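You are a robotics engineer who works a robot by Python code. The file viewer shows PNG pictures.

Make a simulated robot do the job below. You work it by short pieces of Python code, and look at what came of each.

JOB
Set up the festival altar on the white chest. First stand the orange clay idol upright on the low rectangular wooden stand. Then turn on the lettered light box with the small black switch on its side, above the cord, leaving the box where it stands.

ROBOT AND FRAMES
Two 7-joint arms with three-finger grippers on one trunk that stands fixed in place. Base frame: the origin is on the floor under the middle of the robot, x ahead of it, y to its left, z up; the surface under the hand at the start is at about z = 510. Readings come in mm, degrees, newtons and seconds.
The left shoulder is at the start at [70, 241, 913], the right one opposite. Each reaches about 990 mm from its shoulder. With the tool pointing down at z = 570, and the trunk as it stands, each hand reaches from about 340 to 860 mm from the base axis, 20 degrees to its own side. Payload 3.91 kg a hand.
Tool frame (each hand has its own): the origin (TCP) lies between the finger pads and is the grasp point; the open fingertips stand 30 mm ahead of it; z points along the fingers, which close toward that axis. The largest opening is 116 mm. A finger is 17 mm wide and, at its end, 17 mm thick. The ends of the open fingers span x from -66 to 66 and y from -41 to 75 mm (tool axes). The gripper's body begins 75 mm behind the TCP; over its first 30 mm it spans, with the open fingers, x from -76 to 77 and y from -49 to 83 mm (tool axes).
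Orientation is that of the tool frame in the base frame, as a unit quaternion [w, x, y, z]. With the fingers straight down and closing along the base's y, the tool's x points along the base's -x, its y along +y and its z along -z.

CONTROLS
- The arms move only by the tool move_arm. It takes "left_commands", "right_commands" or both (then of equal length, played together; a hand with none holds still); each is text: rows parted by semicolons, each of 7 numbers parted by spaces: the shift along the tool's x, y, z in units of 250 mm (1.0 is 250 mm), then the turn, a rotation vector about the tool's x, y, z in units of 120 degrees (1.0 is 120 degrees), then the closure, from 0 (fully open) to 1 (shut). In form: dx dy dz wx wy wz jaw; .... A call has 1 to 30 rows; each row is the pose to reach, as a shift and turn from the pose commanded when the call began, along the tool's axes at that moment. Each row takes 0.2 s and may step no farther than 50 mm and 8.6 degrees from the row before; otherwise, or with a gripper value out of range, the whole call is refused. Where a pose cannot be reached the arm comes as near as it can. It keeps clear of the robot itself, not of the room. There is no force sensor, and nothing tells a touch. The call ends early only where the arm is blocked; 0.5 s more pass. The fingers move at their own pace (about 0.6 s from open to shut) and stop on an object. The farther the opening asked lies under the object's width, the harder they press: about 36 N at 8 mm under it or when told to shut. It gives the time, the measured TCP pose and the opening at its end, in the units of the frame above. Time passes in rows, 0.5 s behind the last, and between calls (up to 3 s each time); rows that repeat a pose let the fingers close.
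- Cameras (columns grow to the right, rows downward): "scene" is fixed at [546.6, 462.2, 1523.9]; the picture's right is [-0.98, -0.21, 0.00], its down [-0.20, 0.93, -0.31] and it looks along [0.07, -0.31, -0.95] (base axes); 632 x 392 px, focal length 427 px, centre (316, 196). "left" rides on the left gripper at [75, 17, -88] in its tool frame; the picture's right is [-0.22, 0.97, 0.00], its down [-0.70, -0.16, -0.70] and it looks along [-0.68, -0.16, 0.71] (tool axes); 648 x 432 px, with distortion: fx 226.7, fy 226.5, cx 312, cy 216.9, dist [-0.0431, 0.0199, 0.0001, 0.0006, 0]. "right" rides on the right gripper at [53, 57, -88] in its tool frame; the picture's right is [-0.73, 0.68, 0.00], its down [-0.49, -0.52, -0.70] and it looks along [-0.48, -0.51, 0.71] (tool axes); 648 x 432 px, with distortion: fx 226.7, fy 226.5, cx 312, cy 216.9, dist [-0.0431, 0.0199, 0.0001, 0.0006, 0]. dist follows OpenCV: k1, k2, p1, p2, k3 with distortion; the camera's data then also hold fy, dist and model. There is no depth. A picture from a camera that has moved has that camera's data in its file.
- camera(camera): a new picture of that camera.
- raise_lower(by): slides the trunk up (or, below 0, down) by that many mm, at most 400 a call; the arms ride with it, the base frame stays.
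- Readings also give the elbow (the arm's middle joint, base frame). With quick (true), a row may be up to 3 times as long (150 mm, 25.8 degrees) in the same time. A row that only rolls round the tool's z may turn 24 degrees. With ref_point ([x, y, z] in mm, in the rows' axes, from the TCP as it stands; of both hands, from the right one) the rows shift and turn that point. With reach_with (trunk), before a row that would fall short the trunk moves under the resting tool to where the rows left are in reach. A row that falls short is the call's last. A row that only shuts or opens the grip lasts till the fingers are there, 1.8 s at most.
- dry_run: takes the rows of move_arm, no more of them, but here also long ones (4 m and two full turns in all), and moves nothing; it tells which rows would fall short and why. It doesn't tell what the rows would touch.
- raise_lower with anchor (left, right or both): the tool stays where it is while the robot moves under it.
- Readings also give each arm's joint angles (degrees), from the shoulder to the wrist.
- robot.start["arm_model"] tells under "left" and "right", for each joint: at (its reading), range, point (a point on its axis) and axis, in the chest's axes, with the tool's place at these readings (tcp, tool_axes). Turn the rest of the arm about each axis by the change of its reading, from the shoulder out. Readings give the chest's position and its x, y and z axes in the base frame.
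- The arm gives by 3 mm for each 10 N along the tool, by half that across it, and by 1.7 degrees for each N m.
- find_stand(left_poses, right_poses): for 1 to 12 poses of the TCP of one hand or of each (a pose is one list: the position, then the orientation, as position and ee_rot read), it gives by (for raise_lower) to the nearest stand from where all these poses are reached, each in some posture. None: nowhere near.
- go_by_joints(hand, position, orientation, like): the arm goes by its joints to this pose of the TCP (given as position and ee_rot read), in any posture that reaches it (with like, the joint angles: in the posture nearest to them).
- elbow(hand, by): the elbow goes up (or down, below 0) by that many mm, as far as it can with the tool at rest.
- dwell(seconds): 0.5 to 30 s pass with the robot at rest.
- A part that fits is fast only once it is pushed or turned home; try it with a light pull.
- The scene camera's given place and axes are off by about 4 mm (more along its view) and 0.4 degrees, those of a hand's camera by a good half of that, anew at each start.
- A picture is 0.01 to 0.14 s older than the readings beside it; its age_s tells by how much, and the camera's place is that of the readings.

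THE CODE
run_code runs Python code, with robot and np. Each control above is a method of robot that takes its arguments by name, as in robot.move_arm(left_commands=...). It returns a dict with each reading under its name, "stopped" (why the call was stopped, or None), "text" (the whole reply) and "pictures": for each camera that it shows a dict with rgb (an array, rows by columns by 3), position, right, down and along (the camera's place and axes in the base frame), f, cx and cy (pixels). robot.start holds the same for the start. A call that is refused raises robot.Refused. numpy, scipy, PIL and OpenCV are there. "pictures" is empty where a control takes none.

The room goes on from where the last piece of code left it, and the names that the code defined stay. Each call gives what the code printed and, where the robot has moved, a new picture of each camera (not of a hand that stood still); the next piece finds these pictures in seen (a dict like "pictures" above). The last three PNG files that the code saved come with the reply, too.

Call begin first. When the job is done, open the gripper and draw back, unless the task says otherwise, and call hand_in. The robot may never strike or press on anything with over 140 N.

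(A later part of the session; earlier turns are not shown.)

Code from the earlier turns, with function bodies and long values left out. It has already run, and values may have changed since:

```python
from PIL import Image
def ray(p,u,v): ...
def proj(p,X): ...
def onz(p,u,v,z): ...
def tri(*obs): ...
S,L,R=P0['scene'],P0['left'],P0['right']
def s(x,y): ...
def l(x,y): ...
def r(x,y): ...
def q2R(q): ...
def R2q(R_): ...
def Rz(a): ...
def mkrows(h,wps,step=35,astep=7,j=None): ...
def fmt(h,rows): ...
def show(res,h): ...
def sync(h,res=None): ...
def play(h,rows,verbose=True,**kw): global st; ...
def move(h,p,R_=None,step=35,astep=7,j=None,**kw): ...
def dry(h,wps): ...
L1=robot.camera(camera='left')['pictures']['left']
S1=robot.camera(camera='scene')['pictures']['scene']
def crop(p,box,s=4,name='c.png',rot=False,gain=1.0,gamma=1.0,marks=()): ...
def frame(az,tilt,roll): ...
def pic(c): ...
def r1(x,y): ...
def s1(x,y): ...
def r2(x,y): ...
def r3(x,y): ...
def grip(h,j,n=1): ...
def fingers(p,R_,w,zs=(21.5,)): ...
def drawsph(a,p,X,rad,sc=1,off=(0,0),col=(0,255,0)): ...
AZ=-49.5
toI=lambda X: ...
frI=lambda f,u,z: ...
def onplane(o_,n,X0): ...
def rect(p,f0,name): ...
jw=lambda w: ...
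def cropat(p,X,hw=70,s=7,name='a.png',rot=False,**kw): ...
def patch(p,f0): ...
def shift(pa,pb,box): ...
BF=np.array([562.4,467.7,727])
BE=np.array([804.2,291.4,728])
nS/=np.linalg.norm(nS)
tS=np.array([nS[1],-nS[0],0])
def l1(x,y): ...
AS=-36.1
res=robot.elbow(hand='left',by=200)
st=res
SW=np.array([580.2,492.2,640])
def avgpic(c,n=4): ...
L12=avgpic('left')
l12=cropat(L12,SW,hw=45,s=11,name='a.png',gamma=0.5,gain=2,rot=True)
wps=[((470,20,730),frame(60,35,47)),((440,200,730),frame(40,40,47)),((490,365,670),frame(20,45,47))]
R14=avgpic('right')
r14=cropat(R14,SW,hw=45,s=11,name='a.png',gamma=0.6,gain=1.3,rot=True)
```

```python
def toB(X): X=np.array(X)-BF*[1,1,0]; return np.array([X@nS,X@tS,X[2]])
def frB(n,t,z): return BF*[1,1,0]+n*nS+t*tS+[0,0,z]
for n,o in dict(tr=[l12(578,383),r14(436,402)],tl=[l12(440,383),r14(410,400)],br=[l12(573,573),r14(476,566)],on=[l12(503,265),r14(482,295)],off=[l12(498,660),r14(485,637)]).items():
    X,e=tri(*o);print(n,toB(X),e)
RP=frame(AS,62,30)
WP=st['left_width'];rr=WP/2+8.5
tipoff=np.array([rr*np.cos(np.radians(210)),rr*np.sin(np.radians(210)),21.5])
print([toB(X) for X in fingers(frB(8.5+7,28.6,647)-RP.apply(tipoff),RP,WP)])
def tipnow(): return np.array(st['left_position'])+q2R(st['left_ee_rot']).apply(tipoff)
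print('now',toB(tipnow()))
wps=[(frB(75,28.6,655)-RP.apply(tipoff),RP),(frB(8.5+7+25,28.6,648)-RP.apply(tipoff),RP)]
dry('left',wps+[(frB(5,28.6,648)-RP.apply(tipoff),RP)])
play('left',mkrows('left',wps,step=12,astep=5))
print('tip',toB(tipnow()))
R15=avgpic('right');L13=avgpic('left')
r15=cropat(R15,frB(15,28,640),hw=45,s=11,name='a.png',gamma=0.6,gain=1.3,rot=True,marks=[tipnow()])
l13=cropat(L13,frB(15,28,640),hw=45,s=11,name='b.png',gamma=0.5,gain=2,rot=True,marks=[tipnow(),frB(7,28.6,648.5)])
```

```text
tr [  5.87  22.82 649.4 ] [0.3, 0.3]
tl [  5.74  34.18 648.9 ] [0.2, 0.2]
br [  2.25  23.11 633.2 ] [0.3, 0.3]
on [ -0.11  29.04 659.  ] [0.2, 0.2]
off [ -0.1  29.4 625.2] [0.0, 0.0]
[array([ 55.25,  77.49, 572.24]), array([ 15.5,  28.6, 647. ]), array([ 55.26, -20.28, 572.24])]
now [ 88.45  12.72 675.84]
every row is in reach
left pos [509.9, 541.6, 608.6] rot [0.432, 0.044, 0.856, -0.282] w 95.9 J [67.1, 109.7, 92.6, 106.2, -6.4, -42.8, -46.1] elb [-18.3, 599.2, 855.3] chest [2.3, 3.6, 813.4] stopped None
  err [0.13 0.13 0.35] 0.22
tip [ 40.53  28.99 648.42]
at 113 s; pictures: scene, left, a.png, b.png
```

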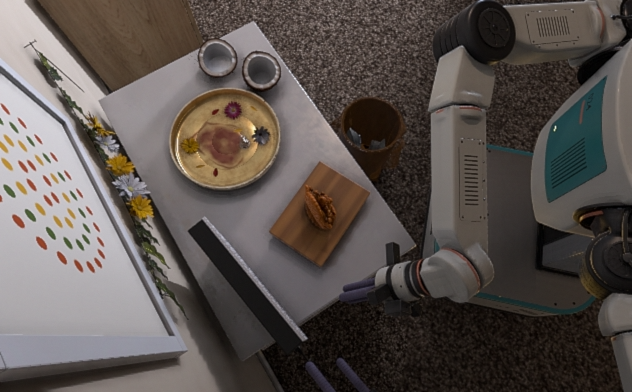

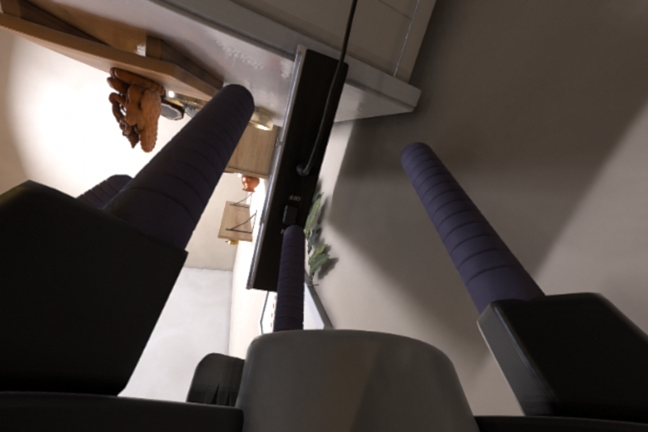

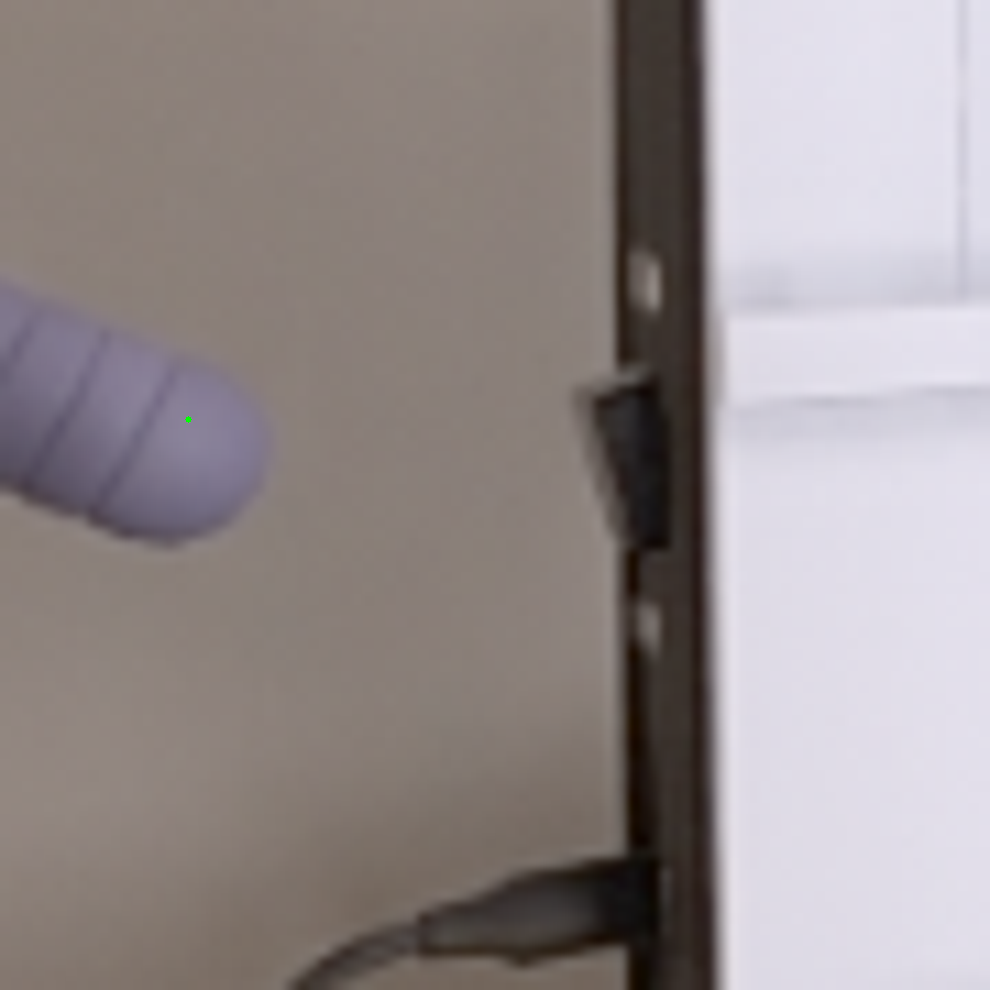

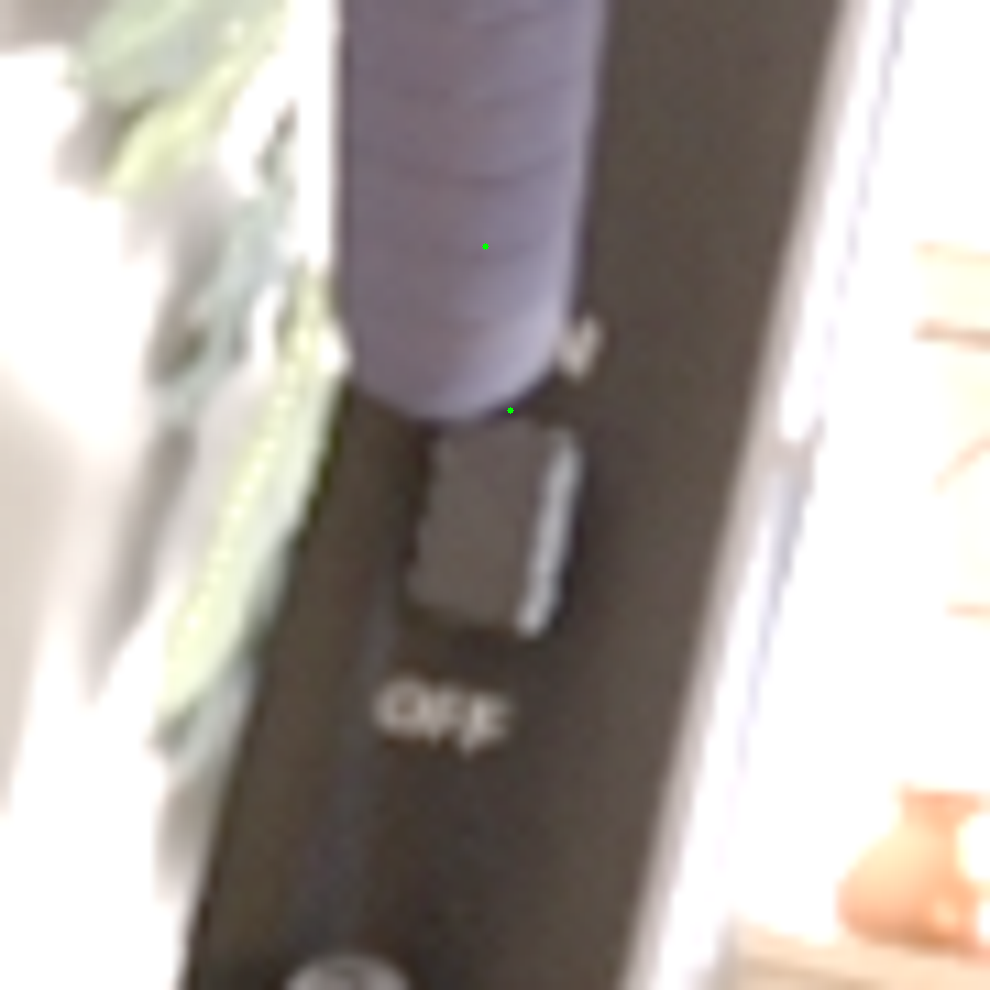

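```python
Xs,e=tri(r15(172,447),l13(455,302));print('sphere',toB(Xs),e)
Xr,e=tri(r15(586,390),l13(490,425));print('rocker top edge',toB(Xr),e)
bias=toB(Xs)-toB(tipnow());print(bias)
tz=toB(Xr)[2]-1.5-bias[2]; tt=toB(Xr)[1]-bias[1]; n0=toB(Xr)[0]+8.5-bias[0]
print('aim',n0,tt,tz)
move('left',frB(n0+4,tt,tz)-RP.apply(tipoff),RP,step=5)
print('tip',toB(tipnow()))
R16=avgpic('right');L14=avgpic('left');S4=avgpic('scene')
r16=cropat(R16,frB(15,28,640),hw=35,s=14,name='a.png',gamma=0.6,gain=1.3,rot=True)
l14=cropat(L14,frB(15,28,640),hw=45,s=11,name='b.png',gamma=0.5,gain=2,rot=True)
```

```text
sphere [ 41.38  30.1  644.8 ] [1.1, 1.1]
rocker top edge [  5.13  30.29 648.1 ] [0.6, 0.6]
[ 0.84  1.11 -3.62]
aim 12.788505306053285 29.1784815289953 650.2169861343219
left pos [529.5, 528.1, 610.1] rot [0.432, 0.044, 0.856, -0.282] w 95.9 J [66.4, 107.1, 94.6, 106.2, -9.3, -40.5, -43.4] elb [-0.2, 605.2, 846.5] chest [2.4, 3.6, 813.4] stopped None
  err [ 0.23  0.13 -0.37] 0.22
tip [ 16.74  29.63 649.92]
at 117 s; pictures: scene, left, a.png, b.png
```

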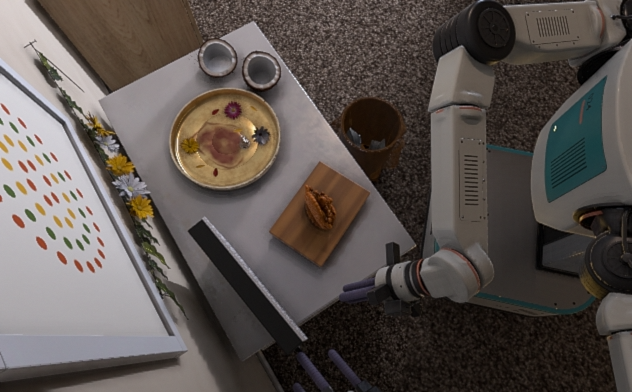

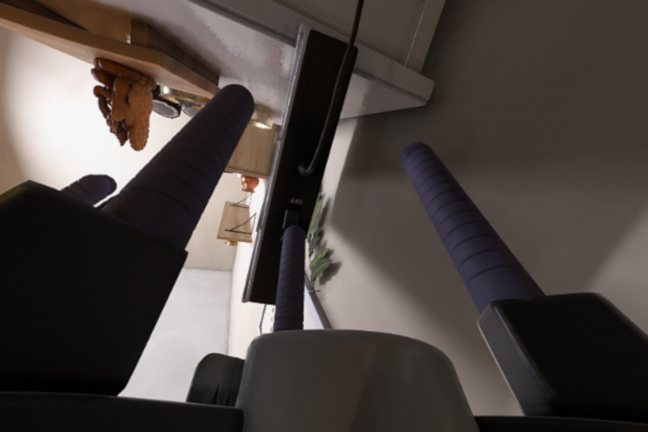

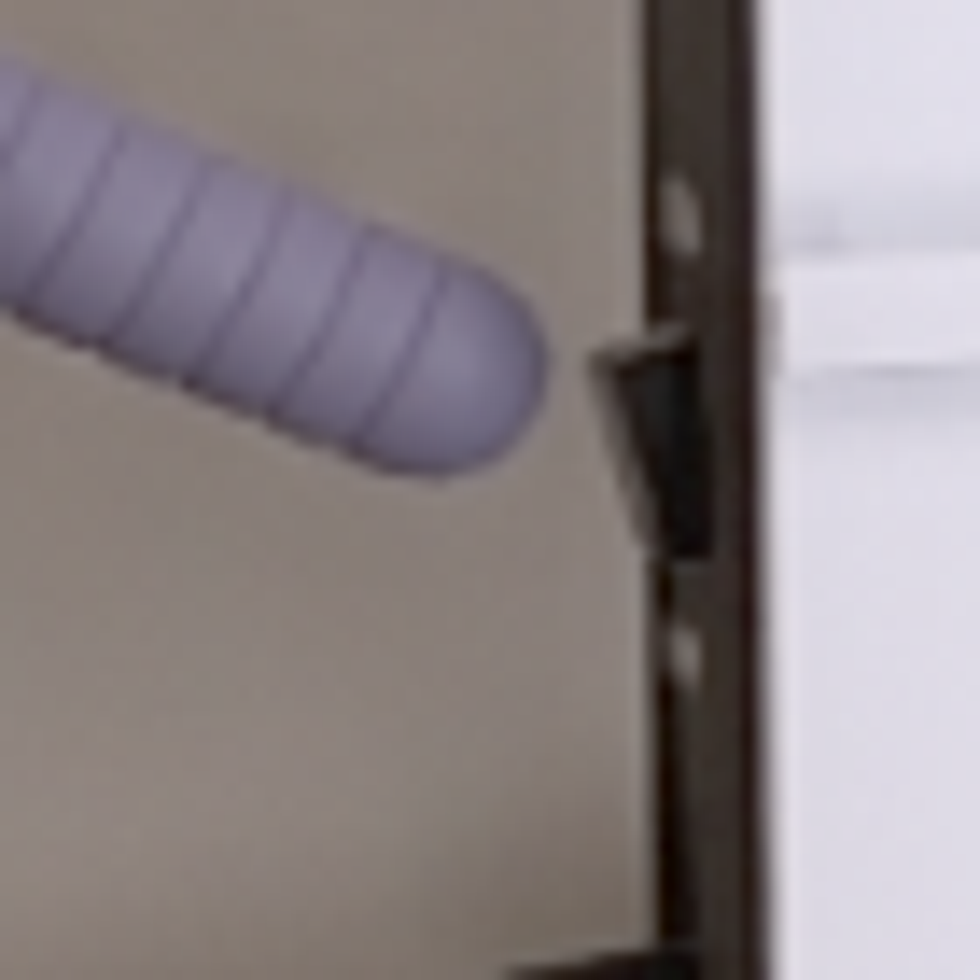

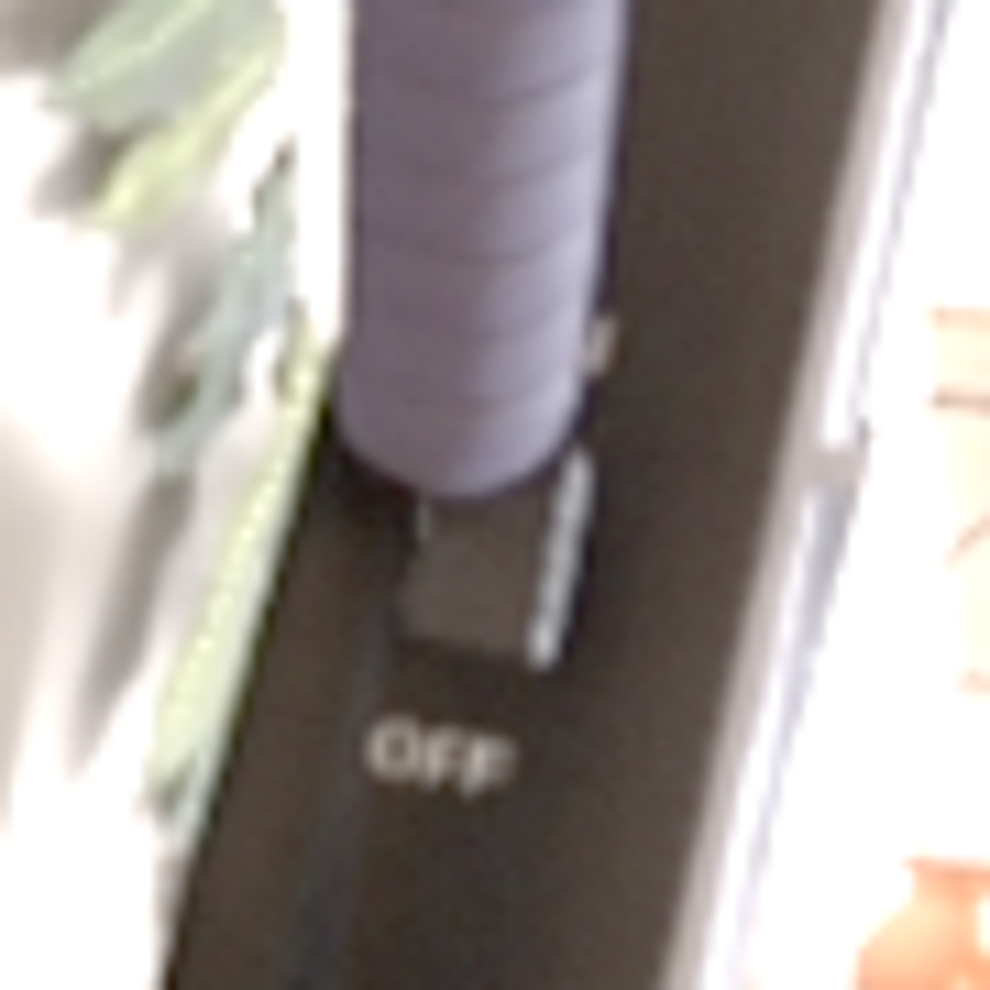

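```python
R16u=dict(R16);R16u['rgb']=R16['rgb'].round().astype(np.uint8)
hb=(342,72,392,122)
def lum(p): return p['rgb'][215:250,365:383].reshape(-1,3).mean(0), p['rgb'][20:60,500:560].reshape(-1,3).mean(0)
print(lum(R16))
tiles=[];l0=lum(R16)
for d in (2,0,-1,-2,-3,-4,-5):
    res=move('left',frB(n0+d,tt,tz)-RP.apply(tipoff),RP,verbose=False)
    p=pic('right');sh=shift(R16u,p,hb);lu=lum(p)
    print(d,toB(tipnow()),sh,lu)
    tiles.append(np.array(Image.fromarray(p['rgb'][165:215,378:423]).resize((315,350),Image.BICUBIC).rotate(180)))
    if abs(sh[0])>1.3 or (lu[0].mean()/lu[1].mean())/(l0[0].mean()/l0[1].mean())>1.15: break
while len(tiles)%4: tiles.append(tiles[0]*0)
a=np.vstack([np.hstack(tiles[i:i+4]) for i in range(0,len(tiles),4)])
Image.fromarray((255*(a/255.)**0.6).astype(np.uint8)).save('a.png')
Image.fromarray(p['rgb']).save('b.png')
```

```text
(array([160.05, 156.95, 171.05]), array([80.31, 68.7 , 61.78]))
2 [ 14.22  29.73 651.72] (0.0, 0.0, 1.0) (array([166.85, 163.73, 178.41]), array([83.95, 71.9 , 64.69]))
0 [ 14.06  29.85 651.62] (0.0, 0.0, 1.0) (array([163.33, 160.3 , 174.68]), array([82.28, 70.4 , 63.34]))
-1 [ 12.65  29.99 651.47] (-0.1999999999999993, 0.0, 1.0) (array([173.18, 169.79, 185.08]), array([87.44, 75.  , 67.51]))
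-2 [ 12.32  29.97 651.29] (-0.1999999999999993, 0.0, 1.0) (array([178.47, 175.02, 190.71]), array([90.36, 77.49, 69.88]))
-3 [ 12.    29.2  652.52] (0.0, 0.0, 0.96) (array([237.49, 247.03, 254.79]), array([80.09, 68.63, 61.86]))
at 122 s; pictures: scene, left, a.png, b.png
```

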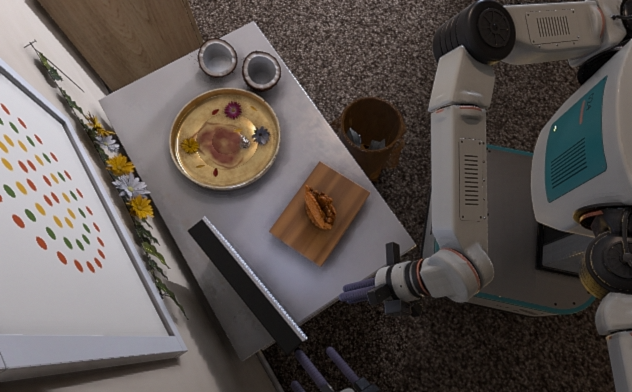

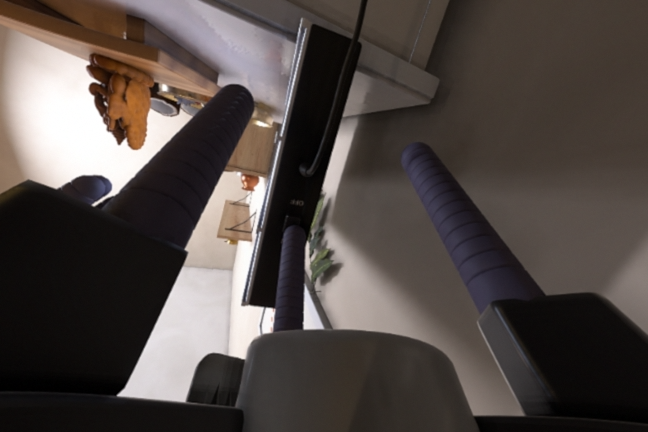

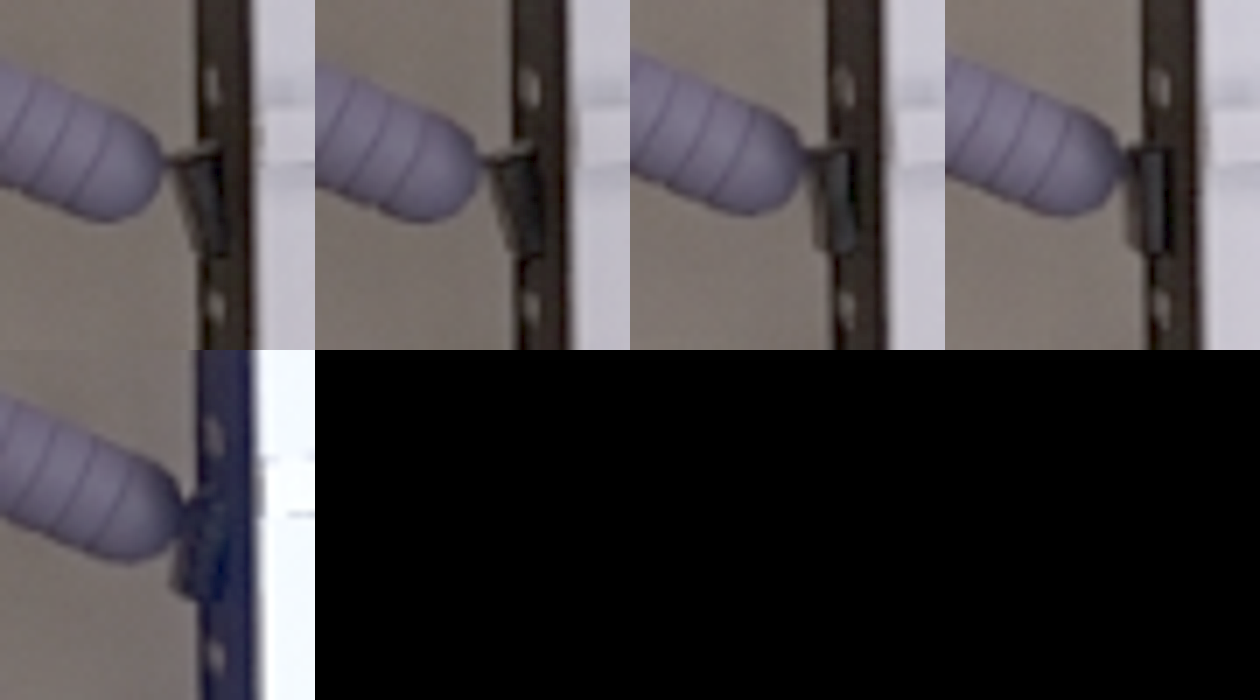

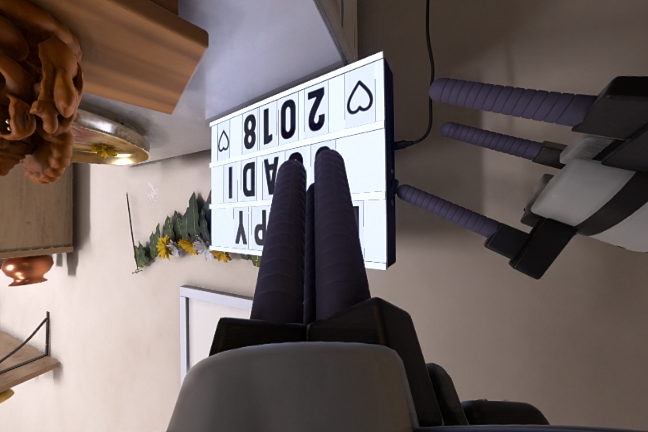

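```python
move('left',frB(40,tt,tz+2)-RP.apply(tipoff),RP,step=10,verbose=False)
move('left',frB(150,tt,tz+60)-RP.apply(tipoff),RP,step=25)
grip('left',0)
R17=avgpic('right')
r17=cropat(R17,frB(15,28,640),hw=35,s=10,name='a.png',gamma=0.6,gain=1.3,rot=True)
wps=[((430,300,740),frame(25,42,47)),((410,150,770),frame(40,40,47)),((420,0,760),frame(45,38,47))]
dry('right',wps)
play('right',mkrows('right',wps,step=25))
grip('right',0)
robot.dwell(seconds=3)
R18=pic('right');S5=pic('scene')
Image.fromarray(R18['rgb']).rotate(180).resize((1296,864),Image.BICUBIC).save('b.png')
a=np.hstack([S1['rgb'][10:370,90:420],S5['rgb'][10:370,90:420]])
Image.fromarray(a).resize((1320,720),Image.BICUBIC).save('c.png')
for n,b in dict(box=(185,212,240,270),boxend=(270,315,312,355),stand=(266,215,300,255),silver=(237,132,254,152),blue=(251,124,272,146),pink=(222,100,244,120),yellow=(181,136,196,156),coco1=(195,36,238,78),plate=(190,165,260,195)).items(): print(n,shift(S,S5,b))
```

```text
left pos [422.7, 606.3, 668.8] rot [0.432, 0.044, 0.856, -0.282] w 95.9 J [67.6, 122.5, 95.9, 104.7, 1.0, -60.2, -42.0] elb [-86.8, 566.5, 878.0] chest [1.3, 4.7, 809.1] stopped None
  err [ 1.07 -0.15 -1.67] 0.22
every row is in reach
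right pos [419.4, -1.1, 760.5] rot [-0.327, 0.682, -0.655, 0.007] w 8.5 J [105.5, 46.8, 100.7, 141.5, -72.3, -85.2, 33.0] elb [335.3, -489.4, 890.7] chest [1.9, 0.9, 810.7] stopped None
  err [-0.6 -1.1  0.5] 0.37
box (0.0, -0.1999999999999993, 0.99)
boxend (0.1999999999999993, -0.1999999999999993, 0.98)
stand (0.0, -0.8000000000000007, 0.89)
silver (0.0, 0.0, 0.99)
blue (0.0, 0.0, 1.0)
pink (0.0, 0.0, 1.0)
yellow (-1.0, 0.1999999999999993, 0.84)
coco1 (0.0, 0.0, 1.0)
plate (0.0, 0.0, 0.98)
at 136 s; pictures: scene, right, left, a.png, b.png, c.png
```

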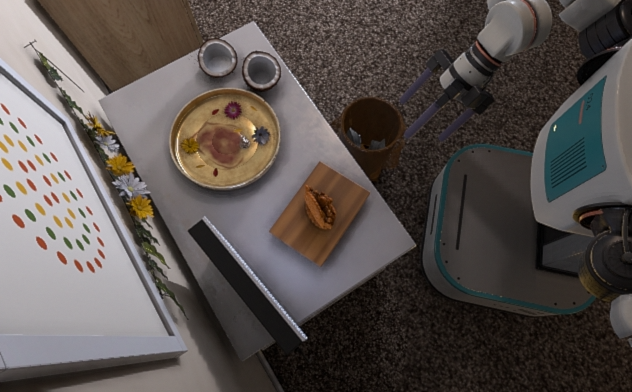

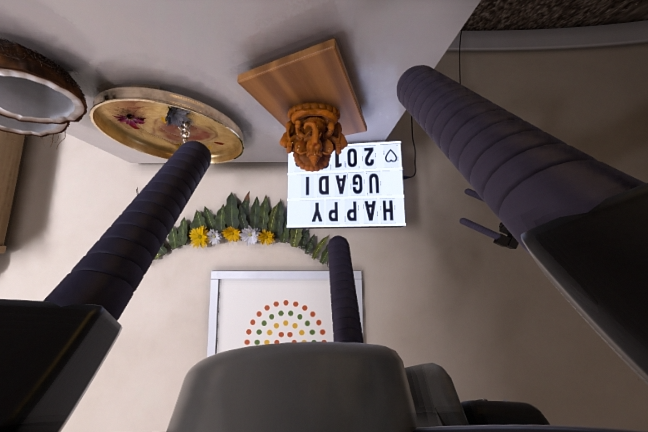

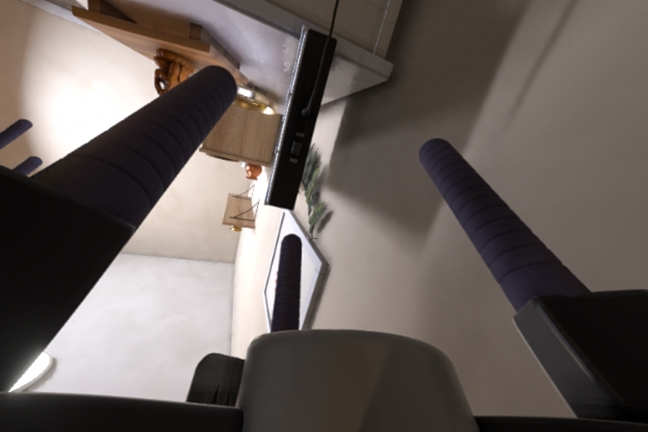

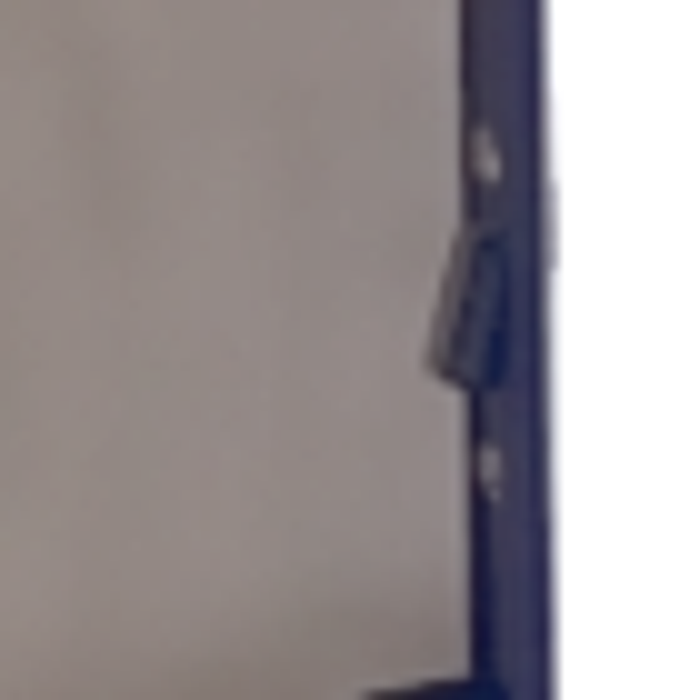

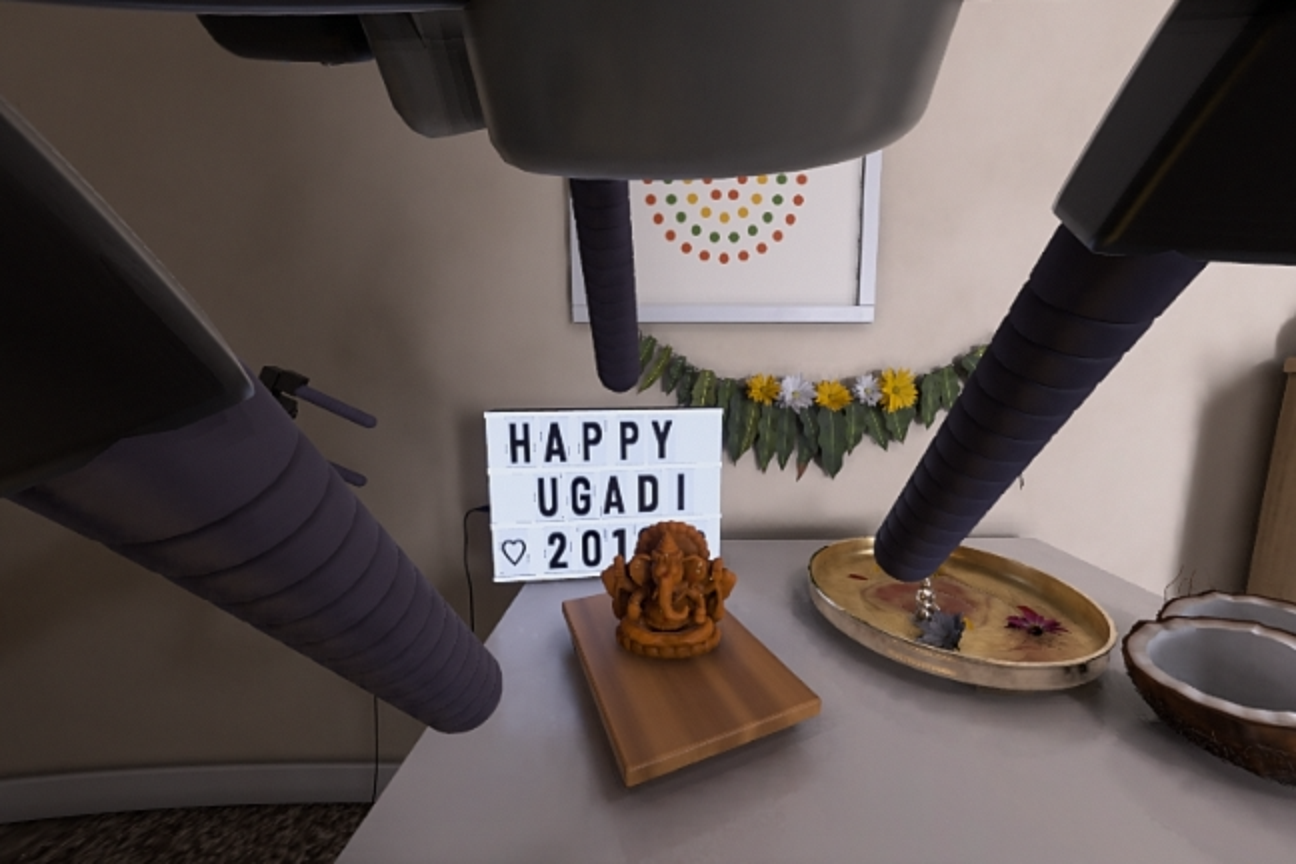

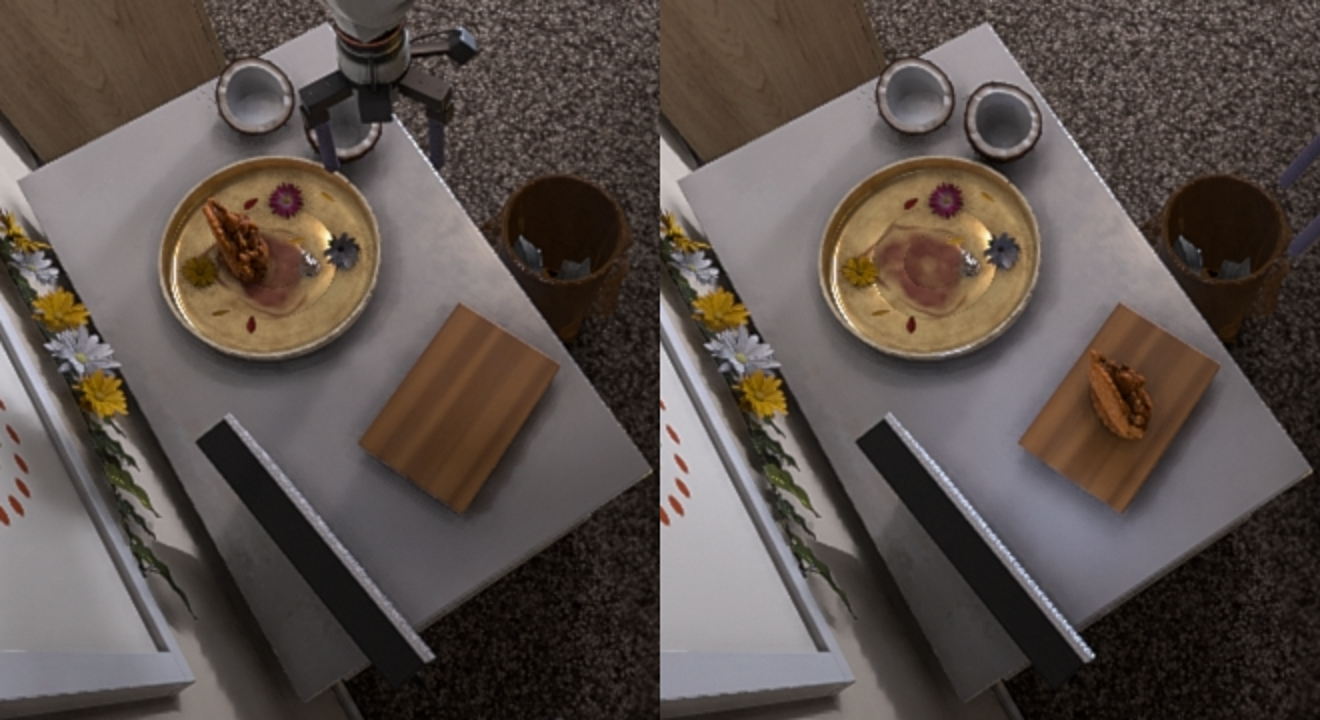

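Request:
hand_in()

```text
Handed in.
```

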